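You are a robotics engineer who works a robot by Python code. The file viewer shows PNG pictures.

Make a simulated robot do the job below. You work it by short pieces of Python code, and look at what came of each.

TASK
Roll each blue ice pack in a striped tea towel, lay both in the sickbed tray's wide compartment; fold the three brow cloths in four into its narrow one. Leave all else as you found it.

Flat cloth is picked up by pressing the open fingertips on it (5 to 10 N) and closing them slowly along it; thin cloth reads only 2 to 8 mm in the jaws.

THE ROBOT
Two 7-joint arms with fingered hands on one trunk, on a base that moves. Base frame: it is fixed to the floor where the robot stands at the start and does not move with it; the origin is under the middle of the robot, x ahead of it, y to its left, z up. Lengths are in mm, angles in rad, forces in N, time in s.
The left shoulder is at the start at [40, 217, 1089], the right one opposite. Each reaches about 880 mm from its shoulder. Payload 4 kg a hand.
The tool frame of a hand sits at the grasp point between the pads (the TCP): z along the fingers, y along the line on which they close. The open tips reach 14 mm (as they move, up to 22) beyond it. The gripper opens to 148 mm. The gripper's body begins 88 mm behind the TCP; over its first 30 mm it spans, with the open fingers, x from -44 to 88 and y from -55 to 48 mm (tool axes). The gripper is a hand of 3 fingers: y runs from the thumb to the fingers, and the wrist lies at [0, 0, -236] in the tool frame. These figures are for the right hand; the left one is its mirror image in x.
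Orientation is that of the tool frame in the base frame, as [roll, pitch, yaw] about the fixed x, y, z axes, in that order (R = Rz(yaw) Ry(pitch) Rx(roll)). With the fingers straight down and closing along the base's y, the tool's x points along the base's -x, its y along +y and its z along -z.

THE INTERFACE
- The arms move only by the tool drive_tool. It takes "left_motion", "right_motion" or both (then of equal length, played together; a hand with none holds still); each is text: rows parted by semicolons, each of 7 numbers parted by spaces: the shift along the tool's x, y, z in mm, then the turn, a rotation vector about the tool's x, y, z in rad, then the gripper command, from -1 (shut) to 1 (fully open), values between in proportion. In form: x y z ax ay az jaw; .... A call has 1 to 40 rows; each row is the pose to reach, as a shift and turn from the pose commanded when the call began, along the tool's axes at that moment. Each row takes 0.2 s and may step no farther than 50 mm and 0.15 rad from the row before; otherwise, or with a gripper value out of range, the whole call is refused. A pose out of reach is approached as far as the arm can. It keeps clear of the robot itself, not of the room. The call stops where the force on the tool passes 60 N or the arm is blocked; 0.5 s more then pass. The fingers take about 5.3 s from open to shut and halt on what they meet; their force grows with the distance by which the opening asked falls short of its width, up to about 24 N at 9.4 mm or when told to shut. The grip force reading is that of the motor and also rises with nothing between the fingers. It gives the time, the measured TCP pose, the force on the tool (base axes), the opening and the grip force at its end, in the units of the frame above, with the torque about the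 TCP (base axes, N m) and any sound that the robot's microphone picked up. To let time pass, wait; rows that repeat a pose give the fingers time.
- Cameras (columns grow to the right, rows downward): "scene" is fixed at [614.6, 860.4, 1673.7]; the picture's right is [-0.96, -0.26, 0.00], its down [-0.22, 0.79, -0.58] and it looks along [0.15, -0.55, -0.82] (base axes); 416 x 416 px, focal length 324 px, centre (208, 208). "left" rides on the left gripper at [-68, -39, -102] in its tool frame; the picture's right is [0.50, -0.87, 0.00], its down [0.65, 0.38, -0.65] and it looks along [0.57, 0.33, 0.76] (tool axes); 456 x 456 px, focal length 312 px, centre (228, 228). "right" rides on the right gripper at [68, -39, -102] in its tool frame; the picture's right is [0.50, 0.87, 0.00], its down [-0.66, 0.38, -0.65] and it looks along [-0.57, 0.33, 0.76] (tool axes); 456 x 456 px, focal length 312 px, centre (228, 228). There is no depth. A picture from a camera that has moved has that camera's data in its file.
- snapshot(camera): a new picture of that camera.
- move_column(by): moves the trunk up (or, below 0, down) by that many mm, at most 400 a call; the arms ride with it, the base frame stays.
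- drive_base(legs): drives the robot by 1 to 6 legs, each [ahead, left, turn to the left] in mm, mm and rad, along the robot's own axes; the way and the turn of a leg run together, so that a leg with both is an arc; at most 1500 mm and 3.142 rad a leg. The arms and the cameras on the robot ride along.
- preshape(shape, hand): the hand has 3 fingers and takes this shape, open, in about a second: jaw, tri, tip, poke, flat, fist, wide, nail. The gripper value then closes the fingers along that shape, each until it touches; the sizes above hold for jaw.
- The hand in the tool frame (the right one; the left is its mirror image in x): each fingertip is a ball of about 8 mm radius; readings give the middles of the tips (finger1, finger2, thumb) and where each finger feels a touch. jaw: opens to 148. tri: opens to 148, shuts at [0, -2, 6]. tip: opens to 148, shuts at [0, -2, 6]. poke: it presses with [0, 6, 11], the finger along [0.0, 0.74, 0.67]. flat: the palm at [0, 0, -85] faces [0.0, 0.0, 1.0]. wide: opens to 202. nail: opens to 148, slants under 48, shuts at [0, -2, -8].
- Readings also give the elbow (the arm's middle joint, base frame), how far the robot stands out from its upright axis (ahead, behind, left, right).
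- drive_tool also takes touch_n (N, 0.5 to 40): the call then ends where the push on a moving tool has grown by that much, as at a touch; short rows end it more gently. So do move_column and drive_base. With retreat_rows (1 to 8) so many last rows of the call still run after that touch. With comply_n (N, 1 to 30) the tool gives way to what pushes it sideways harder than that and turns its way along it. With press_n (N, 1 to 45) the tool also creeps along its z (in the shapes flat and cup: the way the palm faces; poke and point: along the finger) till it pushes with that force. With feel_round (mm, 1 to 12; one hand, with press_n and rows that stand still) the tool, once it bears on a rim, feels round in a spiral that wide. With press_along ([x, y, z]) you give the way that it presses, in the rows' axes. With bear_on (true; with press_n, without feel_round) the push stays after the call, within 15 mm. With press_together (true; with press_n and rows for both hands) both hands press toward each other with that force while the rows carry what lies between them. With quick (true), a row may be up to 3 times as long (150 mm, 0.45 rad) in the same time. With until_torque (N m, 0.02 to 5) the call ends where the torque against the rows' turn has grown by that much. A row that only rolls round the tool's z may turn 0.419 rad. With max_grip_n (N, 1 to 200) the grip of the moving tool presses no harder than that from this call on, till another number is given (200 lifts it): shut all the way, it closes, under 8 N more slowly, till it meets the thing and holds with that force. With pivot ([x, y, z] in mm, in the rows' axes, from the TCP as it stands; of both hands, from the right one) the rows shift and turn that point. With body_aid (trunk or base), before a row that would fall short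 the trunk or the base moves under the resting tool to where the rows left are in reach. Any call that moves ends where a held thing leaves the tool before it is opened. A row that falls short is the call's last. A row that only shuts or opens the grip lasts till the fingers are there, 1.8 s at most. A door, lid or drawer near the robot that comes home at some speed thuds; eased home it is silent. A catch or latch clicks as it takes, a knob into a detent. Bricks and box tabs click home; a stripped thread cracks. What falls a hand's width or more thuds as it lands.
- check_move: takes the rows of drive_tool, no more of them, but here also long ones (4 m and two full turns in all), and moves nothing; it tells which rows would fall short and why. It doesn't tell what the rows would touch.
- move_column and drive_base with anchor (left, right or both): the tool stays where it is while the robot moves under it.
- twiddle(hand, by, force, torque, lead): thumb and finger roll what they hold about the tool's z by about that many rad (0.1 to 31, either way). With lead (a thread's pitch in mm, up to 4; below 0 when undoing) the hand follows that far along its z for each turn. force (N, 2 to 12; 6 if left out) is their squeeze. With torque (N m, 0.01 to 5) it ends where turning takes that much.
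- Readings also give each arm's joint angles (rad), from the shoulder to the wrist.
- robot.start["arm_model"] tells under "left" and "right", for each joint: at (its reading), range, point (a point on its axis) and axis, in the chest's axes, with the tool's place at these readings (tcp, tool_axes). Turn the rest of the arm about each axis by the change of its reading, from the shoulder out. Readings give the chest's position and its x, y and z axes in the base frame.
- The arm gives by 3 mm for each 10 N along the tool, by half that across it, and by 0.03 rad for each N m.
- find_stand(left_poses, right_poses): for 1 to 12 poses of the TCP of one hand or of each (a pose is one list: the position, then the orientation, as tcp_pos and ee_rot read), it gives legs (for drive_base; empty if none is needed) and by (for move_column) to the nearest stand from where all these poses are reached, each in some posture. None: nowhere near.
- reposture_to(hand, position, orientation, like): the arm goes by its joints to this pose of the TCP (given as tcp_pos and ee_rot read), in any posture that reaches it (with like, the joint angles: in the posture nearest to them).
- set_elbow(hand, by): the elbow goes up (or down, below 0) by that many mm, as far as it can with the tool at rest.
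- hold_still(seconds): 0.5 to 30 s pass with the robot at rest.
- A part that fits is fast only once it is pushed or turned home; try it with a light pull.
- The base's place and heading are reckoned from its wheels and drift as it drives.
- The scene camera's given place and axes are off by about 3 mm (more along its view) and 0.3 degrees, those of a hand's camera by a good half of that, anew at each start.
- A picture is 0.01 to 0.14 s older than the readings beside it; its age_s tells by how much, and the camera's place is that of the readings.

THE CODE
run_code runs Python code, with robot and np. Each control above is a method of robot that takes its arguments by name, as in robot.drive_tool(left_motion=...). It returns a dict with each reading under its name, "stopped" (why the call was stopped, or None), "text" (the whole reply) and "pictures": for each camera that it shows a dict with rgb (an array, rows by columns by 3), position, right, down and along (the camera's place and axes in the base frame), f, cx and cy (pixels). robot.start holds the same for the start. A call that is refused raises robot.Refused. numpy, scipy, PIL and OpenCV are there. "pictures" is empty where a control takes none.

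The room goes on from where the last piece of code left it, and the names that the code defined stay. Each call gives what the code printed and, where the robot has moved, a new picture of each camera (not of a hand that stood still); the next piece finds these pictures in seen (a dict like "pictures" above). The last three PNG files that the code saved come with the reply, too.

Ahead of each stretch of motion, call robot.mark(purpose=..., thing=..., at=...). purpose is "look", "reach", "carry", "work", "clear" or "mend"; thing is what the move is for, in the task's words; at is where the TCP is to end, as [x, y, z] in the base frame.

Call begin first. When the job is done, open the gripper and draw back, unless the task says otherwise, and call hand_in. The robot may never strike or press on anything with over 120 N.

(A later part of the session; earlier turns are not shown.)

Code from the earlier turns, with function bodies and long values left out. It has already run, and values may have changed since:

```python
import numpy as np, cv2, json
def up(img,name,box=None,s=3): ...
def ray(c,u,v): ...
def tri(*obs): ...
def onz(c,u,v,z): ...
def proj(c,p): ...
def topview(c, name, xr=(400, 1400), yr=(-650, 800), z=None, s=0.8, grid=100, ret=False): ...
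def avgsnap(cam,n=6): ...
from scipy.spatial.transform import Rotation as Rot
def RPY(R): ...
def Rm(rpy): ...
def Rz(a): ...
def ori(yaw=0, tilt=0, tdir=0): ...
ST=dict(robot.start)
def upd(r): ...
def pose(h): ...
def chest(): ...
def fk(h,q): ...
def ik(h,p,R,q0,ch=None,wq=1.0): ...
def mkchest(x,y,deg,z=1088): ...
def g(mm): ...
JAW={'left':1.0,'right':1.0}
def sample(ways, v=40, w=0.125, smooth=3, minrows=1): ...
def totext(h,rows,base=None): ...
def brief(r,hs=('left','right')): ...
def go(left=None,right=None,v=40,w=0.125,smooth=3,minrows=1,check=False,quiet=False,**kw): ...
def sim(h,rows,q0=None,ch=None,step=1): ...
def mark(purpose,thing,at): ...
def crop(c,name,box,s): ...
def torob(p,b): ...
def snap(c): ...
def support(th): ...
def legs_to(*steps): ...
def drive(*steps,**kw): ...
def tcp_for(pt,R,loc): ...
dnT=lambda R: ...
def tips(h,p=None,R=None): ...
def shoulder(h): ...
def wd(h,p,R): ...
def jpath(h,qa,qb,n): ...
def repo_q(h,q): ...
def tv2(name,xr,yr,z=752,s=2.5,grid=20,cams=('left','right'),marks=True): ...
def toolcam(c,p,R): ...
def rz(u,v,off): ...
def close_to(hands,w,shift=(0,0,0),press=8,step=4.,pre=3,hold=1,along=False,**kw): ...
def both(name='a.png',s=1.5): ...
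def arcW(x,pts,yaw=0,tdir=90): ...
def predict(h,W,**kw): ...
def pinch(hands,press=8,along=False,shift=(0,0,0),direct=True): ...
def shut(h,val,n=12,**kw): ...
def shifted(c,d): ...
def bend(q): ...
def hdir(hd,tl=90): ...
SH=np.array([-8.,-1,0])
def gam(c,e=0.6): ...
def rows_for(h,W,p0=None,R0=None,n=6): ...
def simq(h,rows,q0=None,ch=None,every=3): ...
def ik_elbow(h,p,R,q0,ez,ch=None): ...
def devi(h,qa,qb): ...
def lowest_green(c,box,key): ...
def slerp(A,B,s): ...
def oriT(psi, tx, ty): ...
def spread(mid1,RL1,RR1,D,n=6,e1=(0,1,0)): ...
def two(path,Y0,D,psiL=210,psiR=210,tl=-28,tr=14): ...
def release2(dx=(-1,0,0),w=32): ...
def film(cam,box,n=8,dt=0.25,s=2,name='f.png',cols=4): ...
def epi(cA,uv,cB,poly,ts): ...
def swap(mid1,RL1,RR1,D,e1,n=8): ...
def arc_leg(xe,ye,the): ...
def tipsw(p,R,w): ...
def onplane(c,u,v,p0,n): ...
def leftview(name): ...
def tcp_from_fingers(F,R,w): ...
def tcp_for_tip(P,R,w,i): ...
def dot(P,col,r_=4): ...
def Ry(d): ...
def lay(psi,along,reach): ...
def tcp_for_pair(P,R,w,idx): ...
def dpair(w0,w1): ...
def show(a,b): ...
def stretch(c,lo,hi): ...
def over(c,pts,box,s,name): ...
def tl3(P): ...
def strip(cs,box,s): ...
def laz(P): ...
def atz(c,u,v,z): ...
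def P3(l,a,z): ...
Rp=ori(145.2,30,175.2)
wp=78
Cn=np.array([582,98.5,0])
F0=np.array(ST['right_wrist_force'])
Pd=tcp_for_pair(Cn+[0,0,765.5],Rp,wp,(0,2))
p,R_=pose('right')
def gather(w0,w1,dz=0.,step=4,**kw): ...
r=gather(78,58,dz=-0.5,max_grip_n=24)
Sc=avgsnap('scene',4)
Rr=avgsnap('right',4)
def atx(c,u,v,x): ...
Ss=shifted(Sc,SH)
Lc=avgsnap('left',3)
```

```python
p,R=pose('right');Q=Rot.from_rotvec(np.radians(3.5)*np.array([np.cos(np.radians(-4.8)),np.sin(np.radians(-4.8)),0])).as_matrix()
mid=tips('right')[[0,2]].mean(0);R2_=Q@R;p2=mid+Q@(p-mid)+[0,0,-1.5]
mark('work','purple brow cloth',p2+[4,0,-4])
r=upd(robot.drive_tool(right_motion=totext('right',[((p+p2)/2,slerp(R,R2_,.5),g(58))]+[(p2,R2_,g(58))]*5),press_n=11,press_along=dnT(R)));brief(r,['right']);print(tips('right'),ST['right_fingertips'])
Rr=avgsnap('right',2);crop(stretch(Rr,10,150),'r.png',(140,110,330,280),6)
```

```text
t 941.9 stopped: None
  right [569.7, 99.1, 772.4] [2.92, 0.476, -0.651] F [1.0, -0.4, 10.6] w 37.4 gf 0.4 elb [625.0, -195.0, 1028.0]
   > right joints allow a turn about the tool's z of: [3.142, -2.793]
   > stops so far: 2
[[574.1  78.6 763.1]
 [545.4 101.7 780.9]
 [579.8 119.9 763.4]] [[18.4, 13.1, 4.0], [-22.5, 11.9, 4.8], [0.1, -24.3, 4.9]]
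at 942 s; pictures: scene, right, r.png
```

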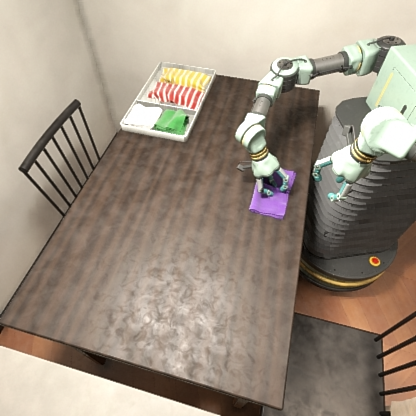

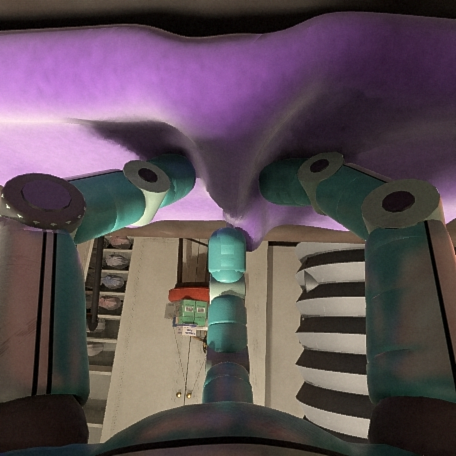

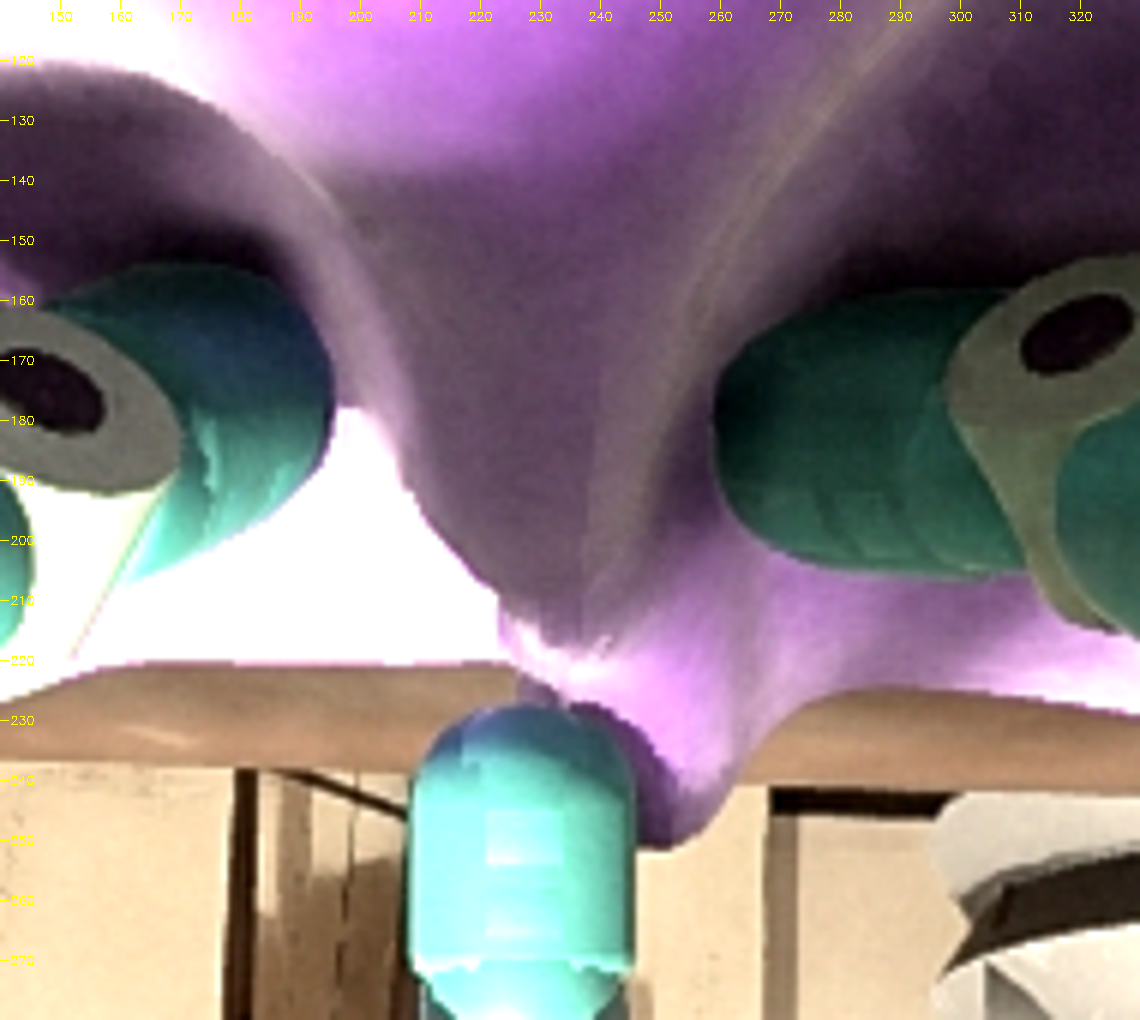

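```python
p,R=pose('right');ex=hdir(-4.8)
rows=[(p+ex*4.5*f+[0,0,-4.4*f],R,g(w_)) for f,w_ in ((.2,30),(.4,24),(.6,18),(.8,10),(1,2),(1,0),(1,0),(1,0))]
mark('work','purple brow cloth',rows[-1][0])
r=upd(robot.drive_tool(right_motion=totext('right',rows),max_grip_n=16));JAW['right']=-1;brief(r,['right'])
T=np.array(ST['right_fingertips']);print(tips('right'),T,[round(float(np.linalg.norm(T[i]-T[j])),1) for i,j in ((0,1),(0,2),(1,2))])
Rr=avgsnap('right',2);crop(stretch(Rr,10,150),'r.png',(120,90,350,290),5)
Sc=avgsnap('scene',4);crop(gam(Sc,.85),'s.png',(225,140,315,230),9);Ss=shifted(Sc,SH)
Lc=avgsnap('left',2);crop(gam(Lc,.8),'l.png',(40,0,240,100),5)
```

```text
t 943.8 stopped: None
  right [572.9, 100.0, 768.3] [2.918, 0.482, -0.653] F [-1.6, 2.2, 10.2] w 23.5 gf 16.3 elb [624.0, -194.0, 1025.0]
   > right joints allow a turn about the tool's z of: [3.142, -2.793]
   > stops so far: 2
[[573.6  89.1 763.7]
 [563.3 100.2 772.4]
 [577.7 110.5 763.6]] [[  8.5   7.9   2.6]
 [ -8.8   5.6   1.2]
 [ -0.1 -12.2   2.7]] [17.5, 21.9, 19.9]
at 944 s; pictures: scene, right, r.png, s.png, l.png
```

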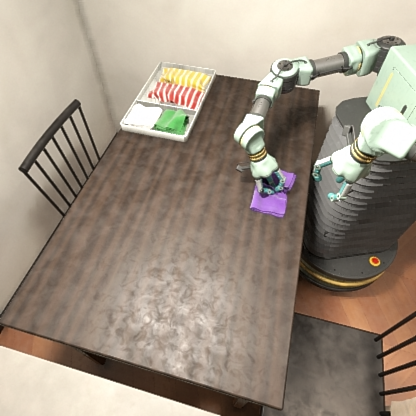

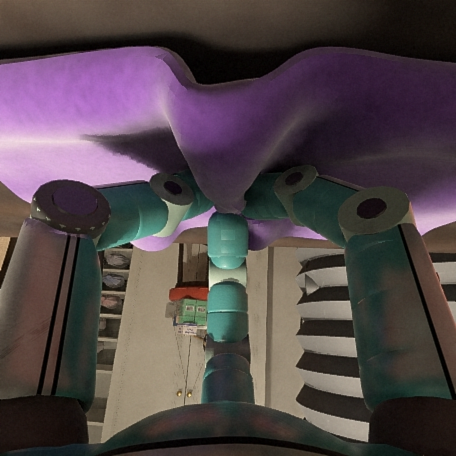

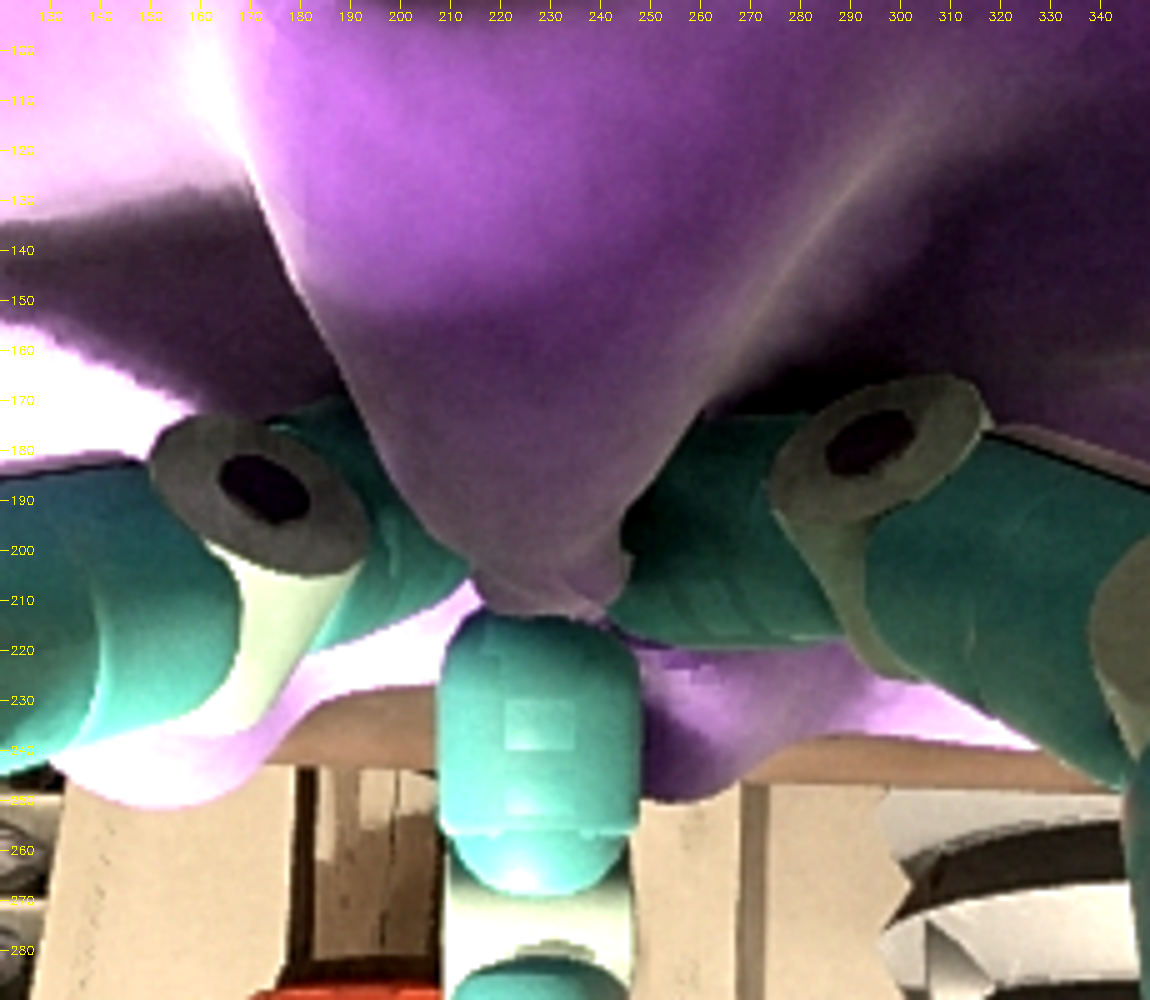

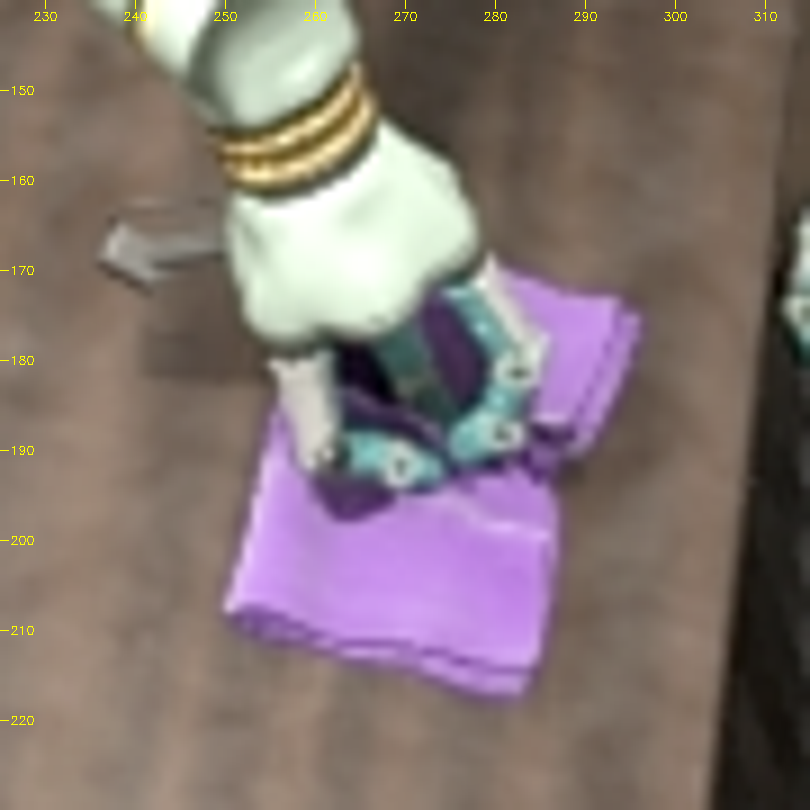

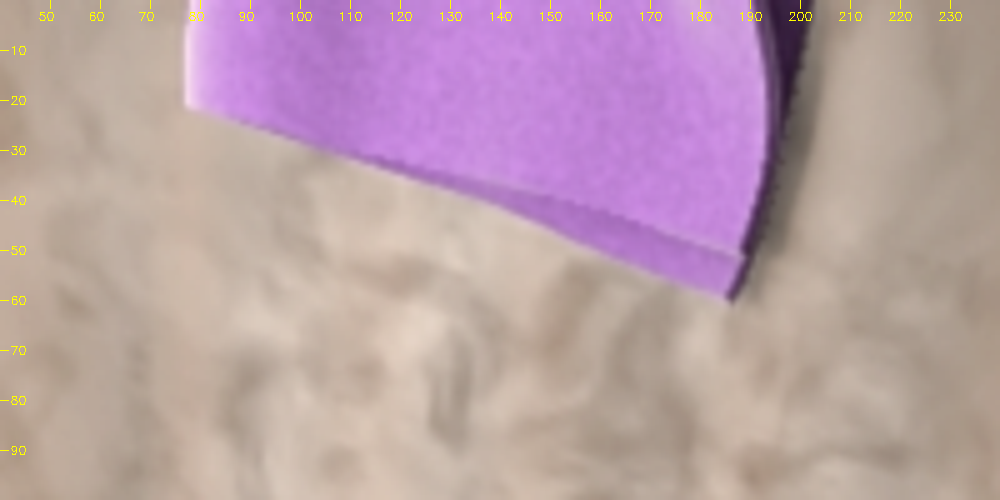

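```python
p,R=pose('right')
mark('work','purple brow cloth',p+[0,0,150])
r=go(right=[(p+[0,0,35],R,-1),(p+[2,0,150],slerp(R,ori(145.2,30,175.2),1),-1)],v=[9,15],smooth=2)
T=np.array(ST['right_fingertips']);print(tips('right'),T,[round(float(np.linalg.norm(T[i]-T[j])),1) for i,j in ((0,1),(0,2),(1,2))])
Rr=avgsnap('right',2);crop(gam(Rr,.65),'r.png',(60,0,400,300),3.2)
Sc=avgsnap('scene',4);crop(gam(Sc,.85),'s.png',(235,130,315,215),10);Ss=shifted(Sc,SH)
Lc=avgsnap('left',2)
```

```text
t 946.9 stopped: None
  right [575.8, 99.8, 914.0] [2.859, 0.45, -0.674] F [0.8, 0.3, -0.3] w 20.2 gf 15.8 elb [615.0, -183.0, 1121.0]
   > right joints allow a turn about the tool's z of: [3.316, -2.793]
   > stops so far: 2
[[577.8  88.8 909.6]
 [566.9 101.8 917.4]
 [580.5 110.  908.6]] [[  9.5   7.    2.4]
 [ -8.9   3.7   1.6]
 [ -0.1 -12.2   2.7]] [18.7, 21.5, 18.2]
at 948 s; pictures: scene, right, r.png, s.png
```

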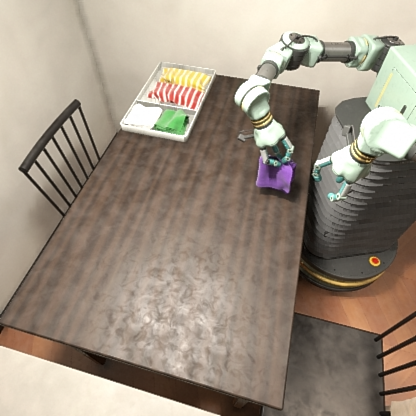

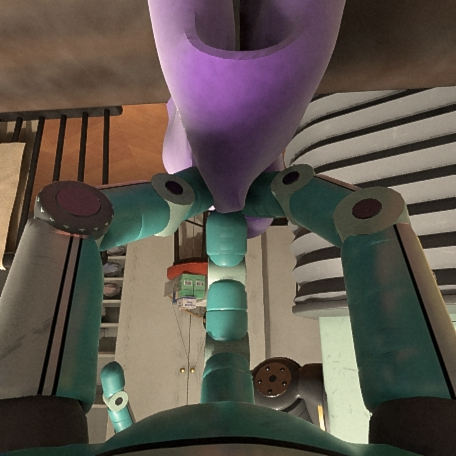

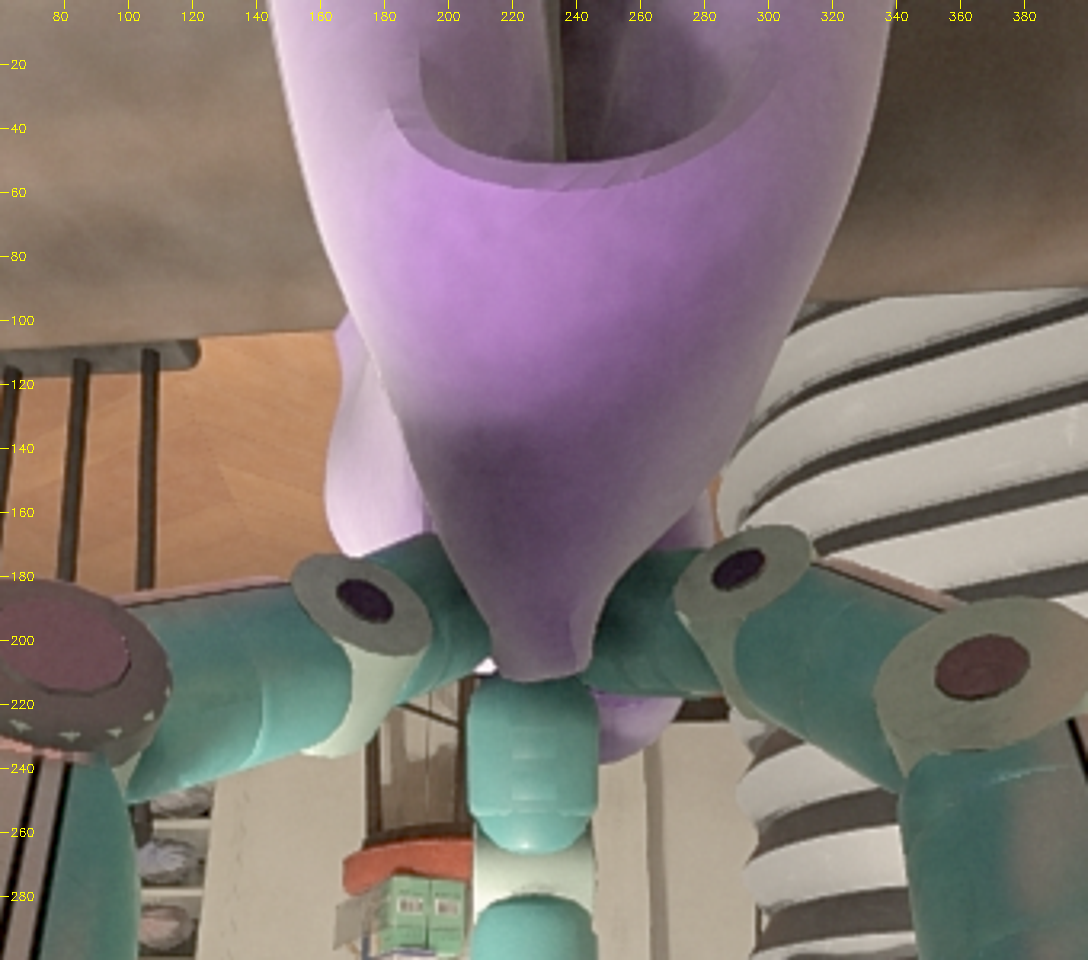

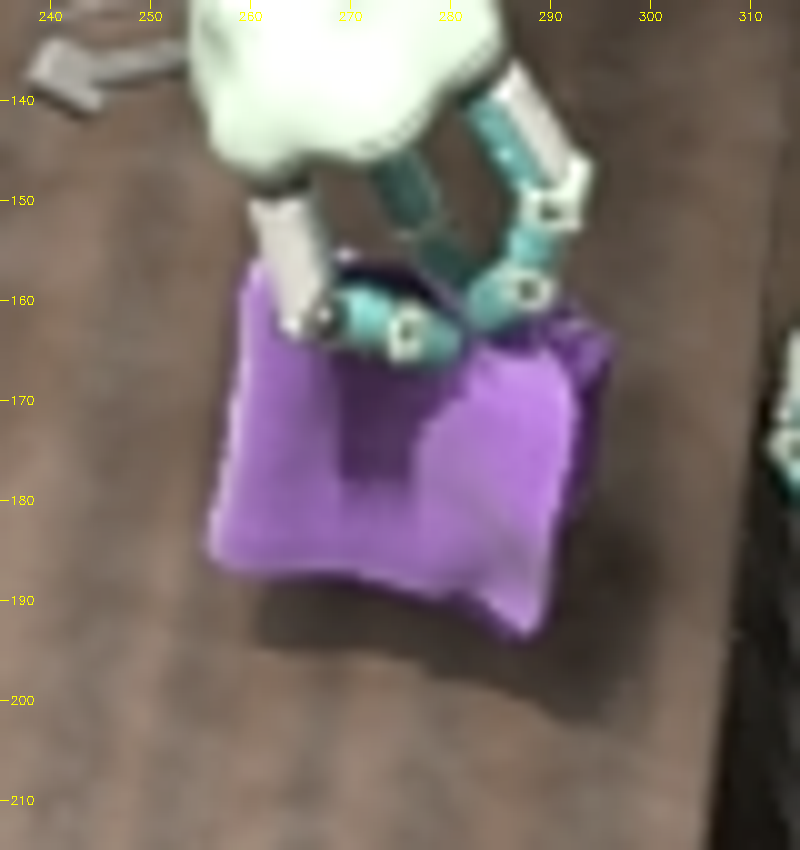

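```python
print(ST['robot x, y, heading'],ST['chest position'])
leg,path=arc_leg(196,-182,np.radians(62));print(leg)
print([round(447-x-support(th)) for x,y,th in path])
p,R=pose('right');q=np.array(ST['right_joint angles'])
for x,y,th in path[::2]:
    q,e,pts=ik('right',p,R,q,mkchest(x,y,np.degrees(th),ST['chest position'][2]));print(round(e,1),q.round(2).tolist(),pts[3].round())
Wc=[((680,20,945),ori(140,30,170)),((800,-90,965),ori(120,30,150)),((920,-140,975),ori(85,30,115)),((1050,-146,970),lay(60,30,20)),((1180,-146,935),lay(60,30,44)),((1182,-146,900),lay(60,30,44)),((1130,-146,835),lay(60,30,32)),((1075,-146,805),lay(60,30,15))]
for xb in (192,200):
    print('base',xb);ch=mkchest(xb,-182,62,ST['chest position'][2]);q2=q.copy();p0,R0=p,R
    for w_ in Wc:
        rows=rows_for('right',[w_],p0,R0);q2=simq('right',rows,q2,ch,every=0);q2,e,pts=ik('right',rows[-1][0],rows[-1][1],q2,ch);p0,R0=np.array(w_[0],float),w_[1];print(w_[0],round(e,1),q2.round(2).tolist(),pts[3].round())
```

```text
[171.4, -164.7, 0.404] [177.0, -165.9, 1060.4]
[6.5, -30.0, 0.6781]
[41, 38, 37, 36, 36, 37, 38, 38, 39, 41, 44]
0.0 [1.74, -0.0, -1.72, 1.0, -1.46, 1.95, -0.21] [ 614. -178. 1119.]
0.0 [1.73, 0.2, -1.69, 1.2, -1.46, 1.86, -0.04] [ 653. -187. 1117.]
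0.0 [1.73, 0.39, -1.67, 1.38, -1.46, 1.79, 0.11] [ 687. -190. 1114.]
0.0 [1.73, 0.59, -1.65, 1.54, -1.46, 1.74, 0.24] [ 717. -189. 1110.]
0.0 [1.73, 0.78, -1.64, 1.69, -1.47, 1.7, 0.35] [ 743. -185. 1105.]
0.0 [1.75, 0.97, -1.64, 1.82, -1.48, 1.68, 0.44] [ 765. -180. 1100.]
base 192
(680, 20, 945) 0.0 [1.89, 1.22, -1.71, 1.71, -1.57, 1.97, 0.1] [ 766. -275. 1104.]
(800, -90, 965) 0.0 [2.04, 1.48, -1.74, 1.47, -1.86, 2.31, -0.14] [ 748. -366. 1084.]
(920, -140, 975) 0.0 [2.1, 1.52, -1.69, 1.12, -2.02, 2.25, 0.08] [ 744. -379. 1082.]
(1050, -146, 970) 0.0 [2.05, 1.54, -1.68, 1.06, -1.95, 1.6, 0.55] [ 742. -384. 1077.]
(1180, -146, 935) 0.0 [1.68, 1.34, -1.63, 0.54, -1.4, 0.94, 0.17] [ 763. -312. 1071.]
(1182, -146, 900) 0.0 [1.53, 1.33, -1.6, 0.51, -1.25, 0.87, 0.11] [ 764. -307. 1056.]
(1130, -146, 835) 0.0 [1.45, 1.42, -1.66, 0.75, -1.23, 0.89, 0.32] [ 756. -342. 1048.]
(1075, -146, 805) 0.0 [1.45, 1.42, -1.71, 0.74, -1.25, 1.18, 0.34] [ 757. -340. 1047.]
base 200
(680, 20, 945) 0.0 [1.88, 1.22, -1.7, 1.74, -1.57, 1.96, 0.13] [ 774. -275. 1104.]
(800, -90, 965) 0.0 [2.03, 1.49, -1.72, 1.51, -1.85, 2.29, -0.11] [ 755. -370. 1082.]
(920, -140, 975) 0.0 [2.09, 1.54, -1.67, 1.17, -2.02, 2.25, 0.12] [ 750. -386. 1078.]
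(1050, -146, 970) 0.0 [2.06, 1.56, -1.68, 1.12, -1.97, 1.6, 0.58] [ 748. -391. 1073.]
(1180, -146, 935) 0.0 [1.73, 1.39, -1.7, 0.67, -1.43, 0.91, 0.27] [ 767. -331. 1071.]
(1182, -146, 900) 0.0 [1.59, 1.38, -1.68, 0.64, -1.27, 0.81, 0.22] [ 768. -327. 1059.]
(1130, -146, 835) 0.0 [1.51, 1.46, -1.75, 0.83, -1.25, 0.85, 0.39] [ 761. -354. 1051.]
(1075, -146, 805) 0.0 [1.52, 1.45, -1.78, 0.82, -1.26, 1.13, 0.4] [ 762. -353. 1050.]
at 948 s; pictures: none, as the robot has not moved
```

```python
mark('carry','purple brow cloth',p)
r=upd(robot.drive_base(legs=[leg],anchor='right'));brief(r);print(ST['robot x, y, heading'],ST['chest position'],ST['right_joint angles'],ST['right_fingertips'])
Rr=avgsnap('right',2);crop(gam(Rr,.65),'r.png',(60,0,400,300),3)
Sc=avgsnap('scene',8);Ss=shifted(Sc,SH);over(Ss,list(tips('right')),(245,135,305,205),13,'s.png')
crop(Sc,'t.png',(115,85,205,150),11)
```

```text
t 953.7 stopped: None
  left [147.2, 294.3, 1000.4] [3.138, 0.246, 3.03] F [0.3, 0.0, 0.2] w 48.6 gf 0.0 elb [-179.0, 215.0, 1208.0]
  right [572.3, 102.5, 914.6] [2.857, 0.445, -0.654] F [0.3, 1.2, 0.9] w 20.0 gf 15.8 elb [765.0, -176.0, 1101.0]
   > stops so far: 2
[201.3, -186.7, 1.093] [199.9, -183.8, 1060.4] [1.749, 0.96, -1.628, 1.826, -1.489, 1.684, 0.44] [[9.5, 7.0, 2.4], [-8.9, 3.7, 1.6], [-0.1, -12.2, 2.7]]
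at 954 s; pictures: scene, right, left, r.png, s.png, t.png
```

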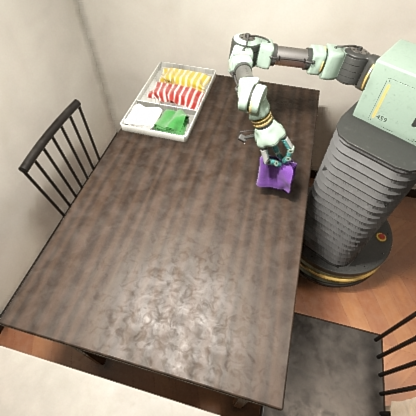

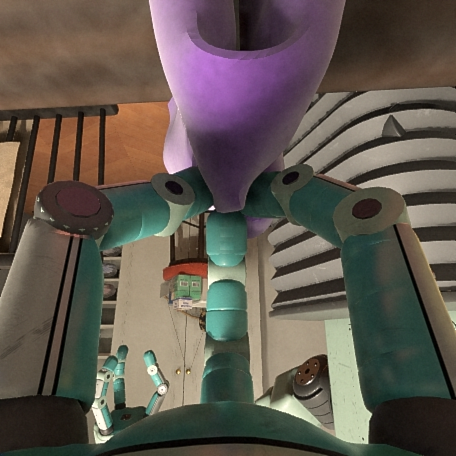

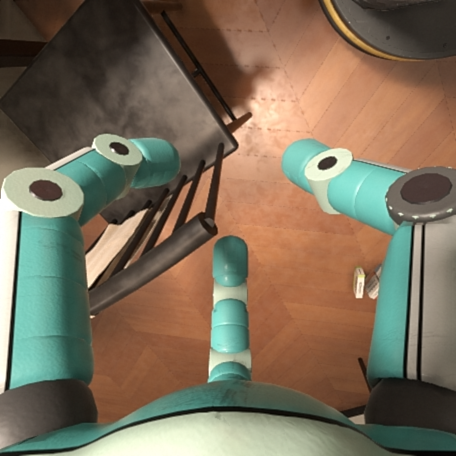

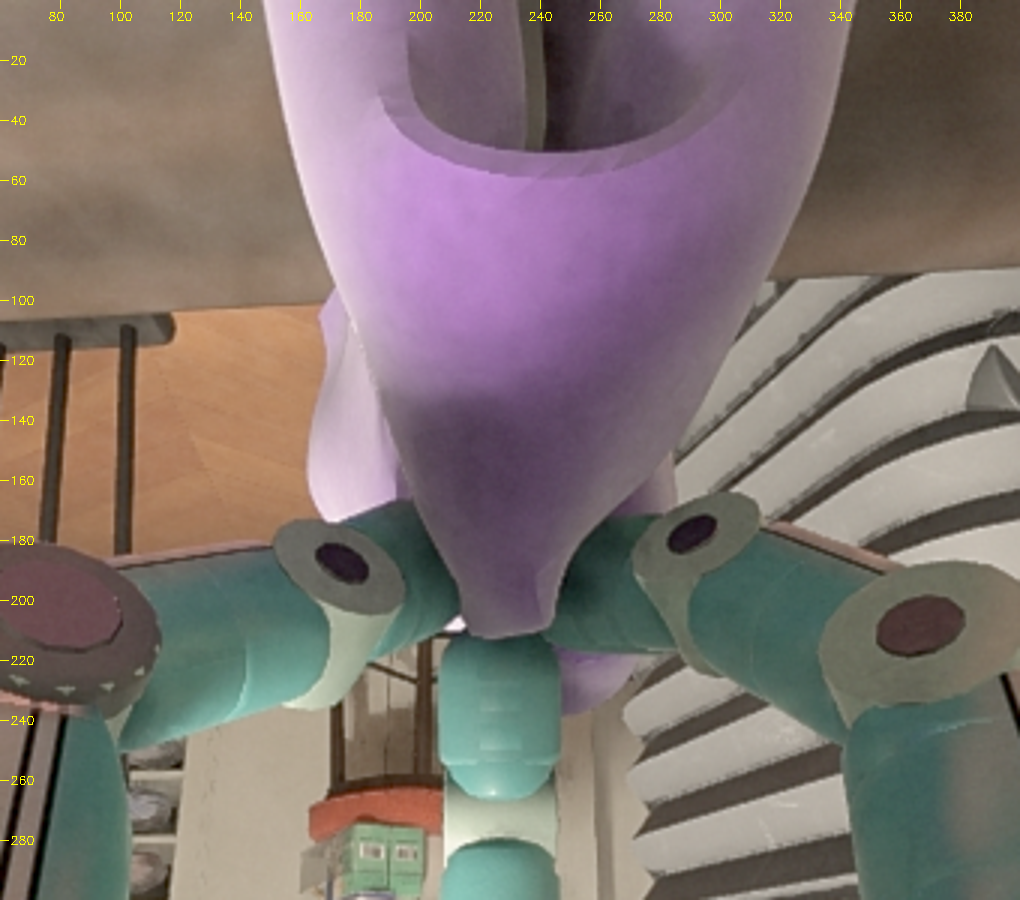

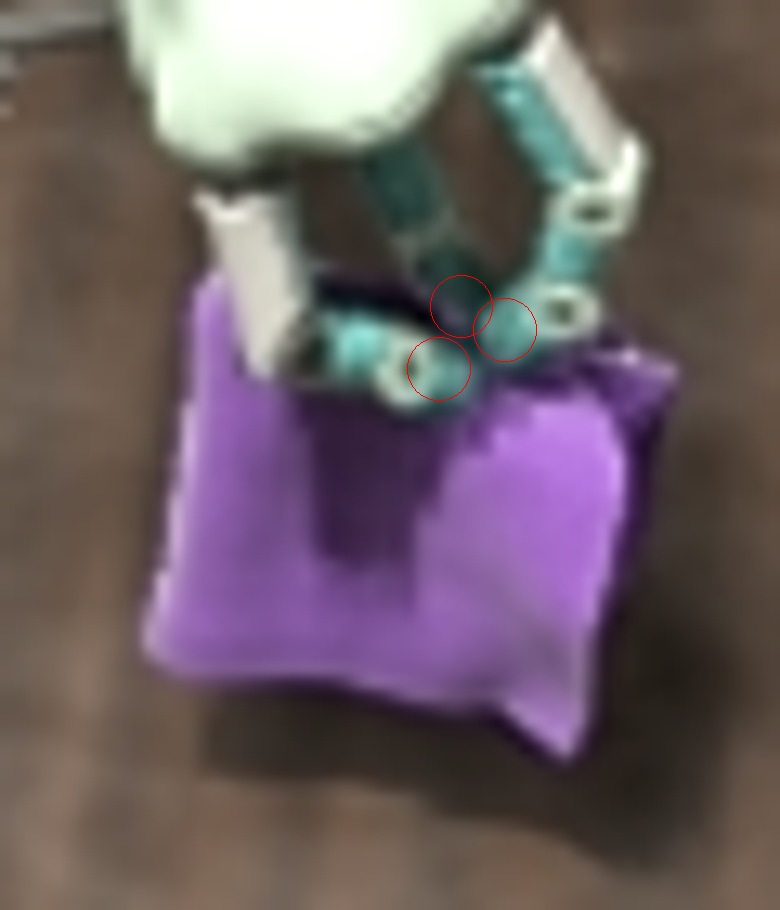

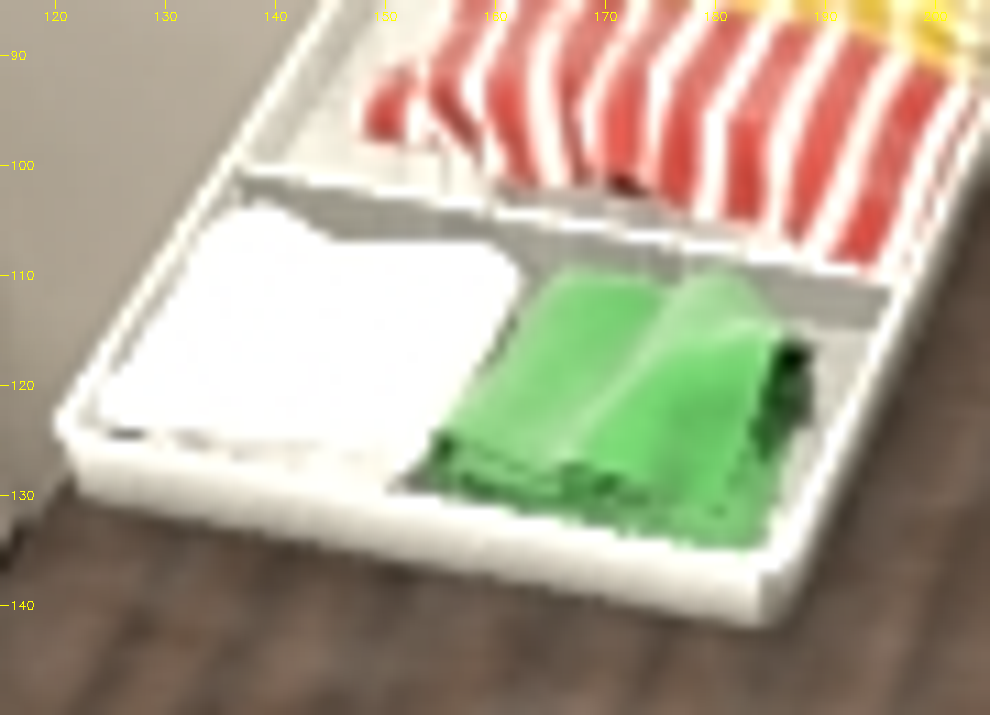

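```python
p,R=pose('right')
def aty(c,u,v,y):
    o,dd=ray(c,u,v);return (o+(y-o[1])/dd[1]*dd)
for nm,uv,y in (('closed bottom',(256.5,186),112),('mid bottom',(272,187.5),112),('open bottom',(288.8,193.3),118),('open outer top',(293,169),125),('open crest',(297,163.5),95),('closed top',(260,156),112)):
    print(nm,(aty(Ss,*uv,y)-p).round())
print('rim',[onz(Ss,*uv,785).round() for uv in ((121,123),(186,137),(136,100),(197,110))])
print('white',[onz(Ss,*uv,778).round() for uv in ((124,121),(153,125),(136,104),(162,109))])
print('green',[onz(Ss,*uv).round() for uv in ((155,125,772),(166,109.5,772),(166,126,778),(179,110,795))])
```

```text
closed bottom [  60.    9. -139.]
mid bottom [   6.   10. -130.]
open bottom [ -54.   16. -135.]
open outer top [-42.  22.  -5.]
open crest [-52.  -8.  -8.]
closed top [67. 10. 10.]
rim [array([1230.,  -61.,  785.]), array([947., -52., 785.]), array([1229., -218.,  785.]), array([ 952., -223.,  785.])]
white [array([1228.,  -83.,  778.]), array([1103.,  -92.,  778.]), array([1224., -201.,  778.]), array([1102., -199.,  778.])]
green [array([1098., -100.,  772.]), array([1088., -207.,  772.]), array([1049., -100.,  778.]), array([1022., -191.,  795.])]
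at 954 s; pictures: none, as the robot has not moved
```

```python
W=[((680,25,948),ori(138,30,168),-1),((800,-80,966),ori(115,30,145),-1),((925,-132,972),ori(82,30,112),-1),((1050,-140,965),lay(60,30,20),-1),((1163,-140,932),lay(60,30,41),-1)]
predict('right',W)
r=go(right=W,v=26,w=0.09,check=True)
if 'every row is in reach' in r['text']:
    mark('carry','purple brow cloth',W[-1][0])
    r=go(right=W,v=26,w=0.09,smooth=4);print(ST['right_fingertips'],ST['right_joint angles'])
    Rr=avgsnap('right',2);crop(gam(Rr,.75),'r.png',(0,0,456,456),2)
    Sc=avgsnap('scene',6);Ss=shifted(Sc,SH);crop(Sc,'s.png',(110,65,200,145),11)
```

```text
right elbow end [ 765. -347. 1071.] min z [ 765. -347. 1071.] min y [ 750. -392. 1073.] max y -181.0 err 0.0 q [1.77, 1.44, -1.72, 0.78, -1.54, 0.95, 0.39]
31 rows: every row is in reach
right fingertips at the last pose, as now bent (base frame): [[1157.0, -142.0, 922.0], [1161.0, -130.0, 935.0], [1174.0, -144.0, 935.0]]
t 962.8 stopped: None
  right [1162.5, -140.4, 932.0] [-2.618, 0.714, -1.695] F [-0.1, -2.5, -0.4] w 14.5 gf 16.3 elb [762.0, -349.0, 1074.0]
   > right joints allow a turn about the tool's z of: [2.618, -3.316]
   > stops so far: 2
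[[10.2, 1.9, 2.1], [-5.7, 3.3, 2.6], [0.2, -14.0, 4.7]] [1.824, 1.443, -1.775, 0.784, -1.525, 0.946, 0.387]
at 963 s; pictures: scene, right, r.png, s.png
```

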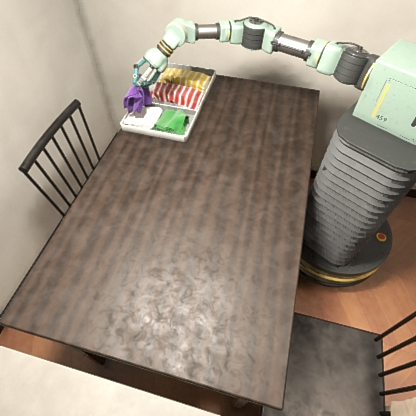

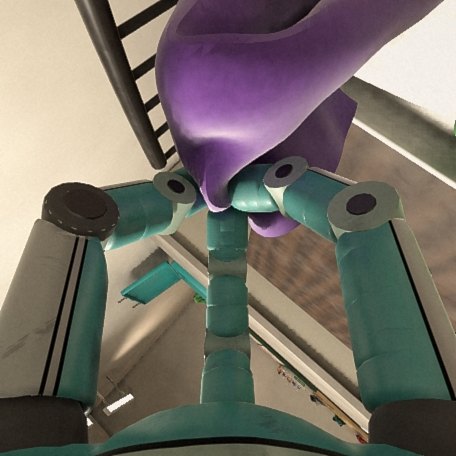

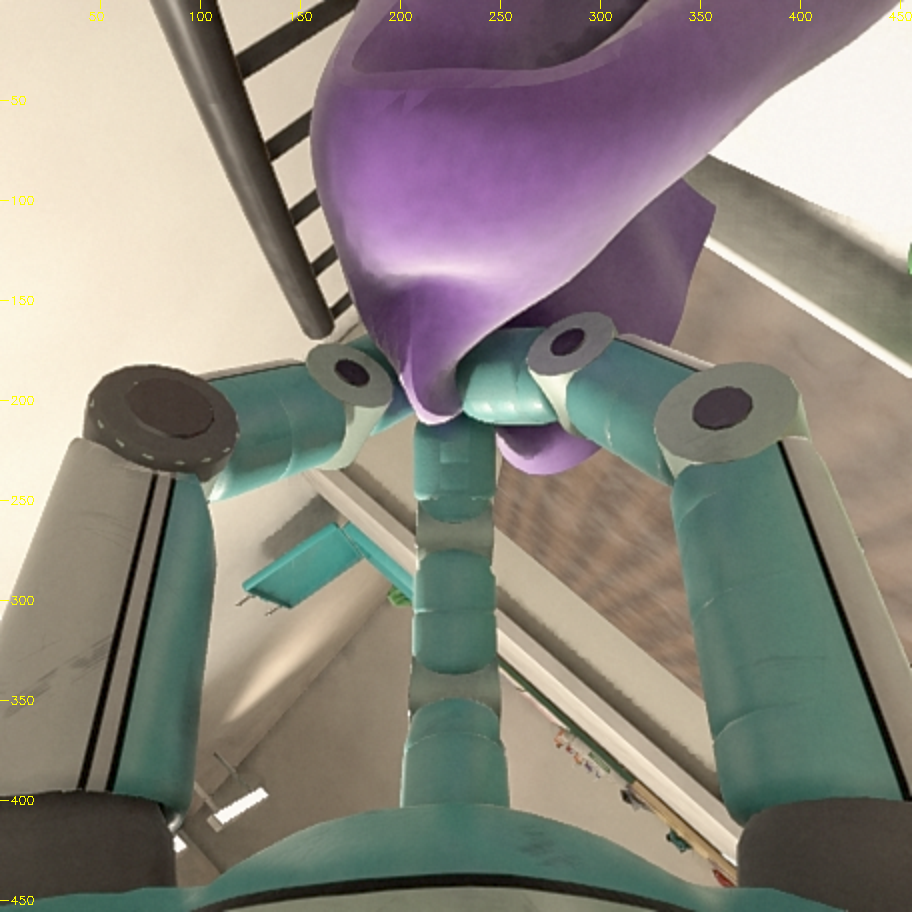

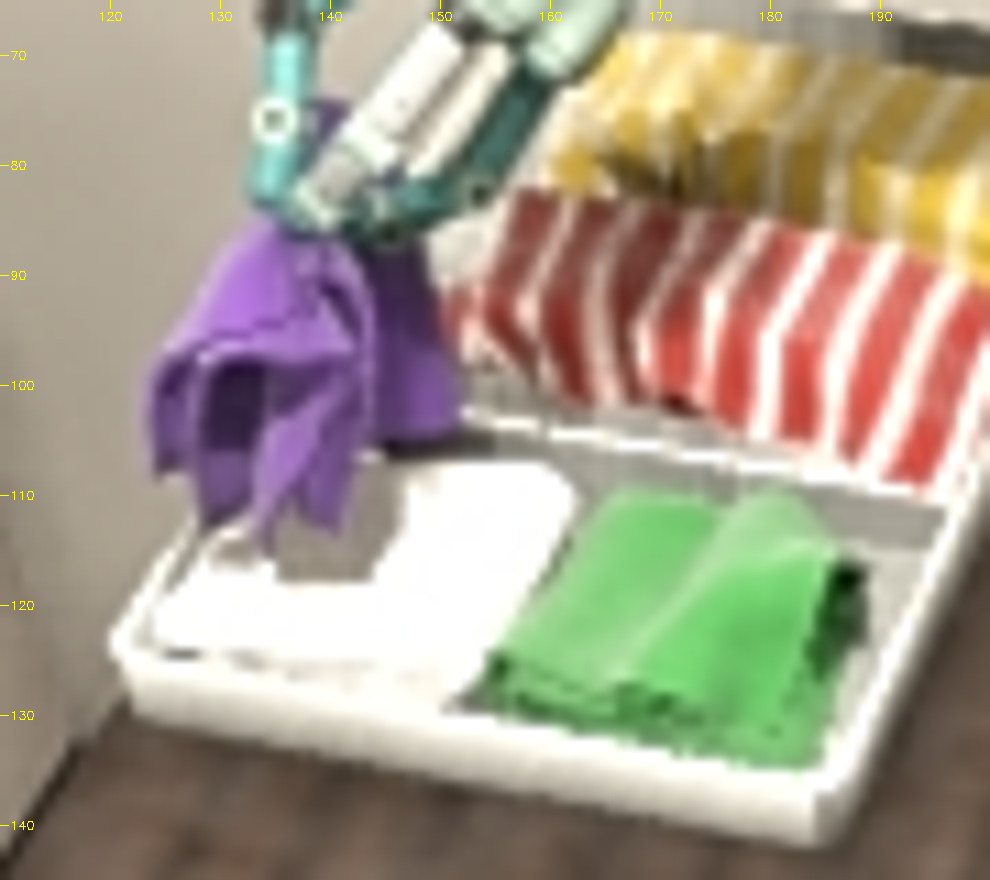

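```python
p,R=pose('right')
for nm,uv,y in (('outer far corner',(124,108),-95),('inner far',(128.5,113.3),-95),('inner near',(133.8,116),-95),('outer near',(141,113.3),-95),('inner arch',(131,97.5),-85),('outer crest',(140,88),-90),('closed near bottom',(151.5,104),-200),('closed near 2',(144,106),-180)):
    print(nm,aty(Ss,*uv,y).round(),aty(Ss,*uv,y-15).round())
print(tri((Rr,357,104),(Ss,141,113.3)))
print('white/green in right cam',onz(Rr,455,135,775).round(),onz(Rr,400,100,775).round(),'rim',onz(Rr,400,152,785).round())
```

```text
outer far corner [1220.  -95.  836.] [1230. -110.  823.]
inner far [1206.  -95.  813.] [1215. -110.  800.]
inner near [1184.  -95.  804.] [1193. -110.  790.]
outer near [1149.  -95.  825.] [1157. -110.  812.]
inner arch [1172.  -85.  902.] [1181. -100.  890.]
outer crest [1128.  -90.  948.] [1136. -105.  937.]
closed near bottom [1149. -200.  793.] [1156. -215.  781.]
closed near 2 [1175. -180.  792.] [1184. -195.  780.]
(array([1156.2, -106. ,  815.6]), [1.3, 1.3])
white/green in right cam [1098.  -86.  775.] [1140.  -87.  775.] rim [1117.  -58.  785.]
at 963 s; pictures: none, as the robot has not moved
```

```python
W=[((1184,-140,926),lay(60,30,44),-1),((1186,-140,906),lay(60,30,44),-1),((1160,-140,900),lay(60,30,42),-1),((1130,-140,887),lay(60,30,39),-1),((1105,-140,868),lay(60,30,36),-1)]
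predict('right',W)
r=go(right=W,v=11,w=0.06,smooth=2,check=True)
if 'every row is in reach' in r['text']:
    mark('carry','purple brow cloth',(1060,-140,815))
    r=go(right=W,v=11,w=0.06,smooth=2);print(ST['right_fingertips'],ST['right_joint angles'])
    Rr=avgsnap('right',2);crop(gam(Rr,.75),'r.png',(0,0,456,456),2)
    Sc=avgsnap('scene',6);Ss=shifted(Sc,SH);crop(Sc,'s.png',(110,65,200,145),11)
```

```text
right elbow end [ 747. -402. 1056.] min z [ 747. -402. 1056.] min y [ 747. -402. 1056.] max y -336.0 err 0.0 q [1.71, 1.59, -1.8, 1.15, -1.61, 0.81, 0.72]
14 rows: every row is in reach
right fingertips at the last pose, as now bent (base frame): [[1103.0, -145.0, 860.0], [1104.0, -132.0, 870.0], [1119.0, -143.0, 869.0]]
t 966.6 stopped: None
  right [1104.5, -139.1, 867.8] [-2.726, 0.698, -1.77] F [0.1, -2.5, -0.2] w 14.3 gf 16.4 elb [743.0, -402.0, 1057.0]
   > right joints allow a turn about the tool's z of: [2.269, -3.665]
   > stops so far: 2
[[10.2, 1.9, 2.1], [-5.7, 3.3, 2.6], [0.6, -13.6, 5.8]] [1.682, 1.599, -1.77, 1.155, -1.616, 0.815, 0.721]
at 967 s; pictures: scene, right, r.png, s.png
```

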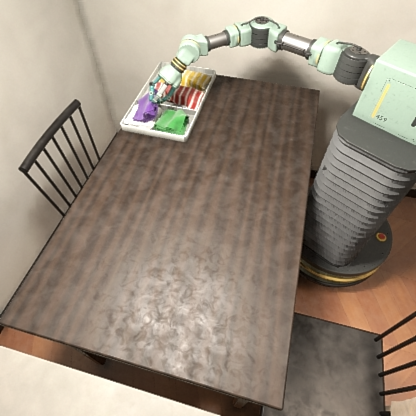

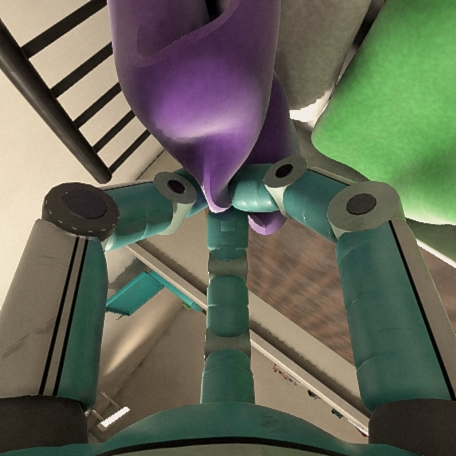

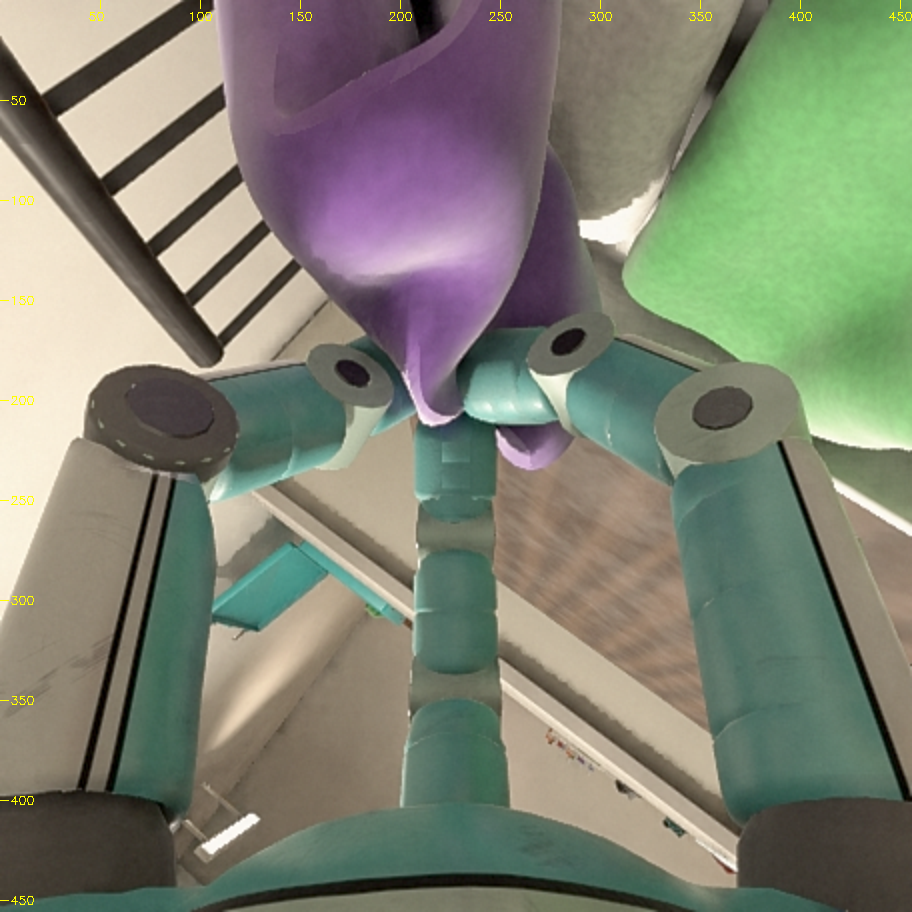

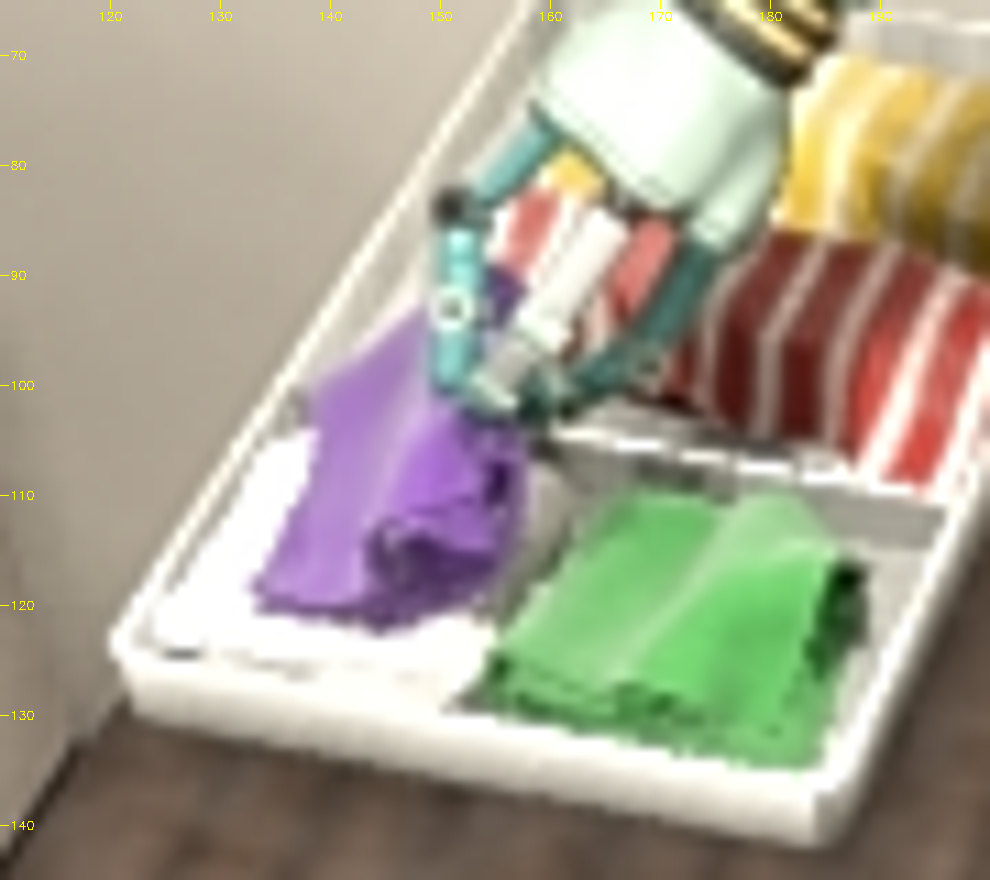

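```python
W=[((1078,-139,843),lay(60,30,32),-1),((1057,-138,818),lay(60,30,28),-1)]
predict('right',W)
mark('carry','purple brow cloth',W[-1][0])
r=go(right=W,v=10,w=0.06,smooth=2);print(ST['right_fingertips'],ST['right_joint angles'],tips('right'))
Rr=avgsnap('right',2);crop(gam(Rr,.75),'r.png',(0,0,456,456),2)
Sc=avgsnap('scene',8);Ss=shifted(Sc,SH);crop(Sc,'s.png',(115,80,200,145),12)
```

```text
right elbow end [ 739. -417. 1052.] min z [ 739. -417. 1052.] min y [ 739. -417. 1052.] max y -405.0 err 0.0 q [1.63, 1.64, -1.84, 1.29, -1.57, 0.79, 0.84]
t 968.7 stopped: None
  right [1056.6, -138.3, 818.6] [-2.908, 0.667, -1.88] F [0.3, -2.0, 0.5] w 14.3 gf 15.6 elb [735.0, -417.0, 1054.0]
   > right joints allow a turn about the tool's z of: [2.094, -3.84]
   > stops so far: 2
[[10.6, 1.4, 2.8], [-6.0, 4.1, 2.4], [0.6, -13.6, 5.8]] [1.609, 1.644, -1.815, 1.281, -1.548, 0.796, 0.813] [[1054.  -144.2  809.6]
 [1055.4 -130.8  819.7]
 [1070.8 -141.7  816.3]]
at 969 s; pictures: scene, right, r.png, s.png
```

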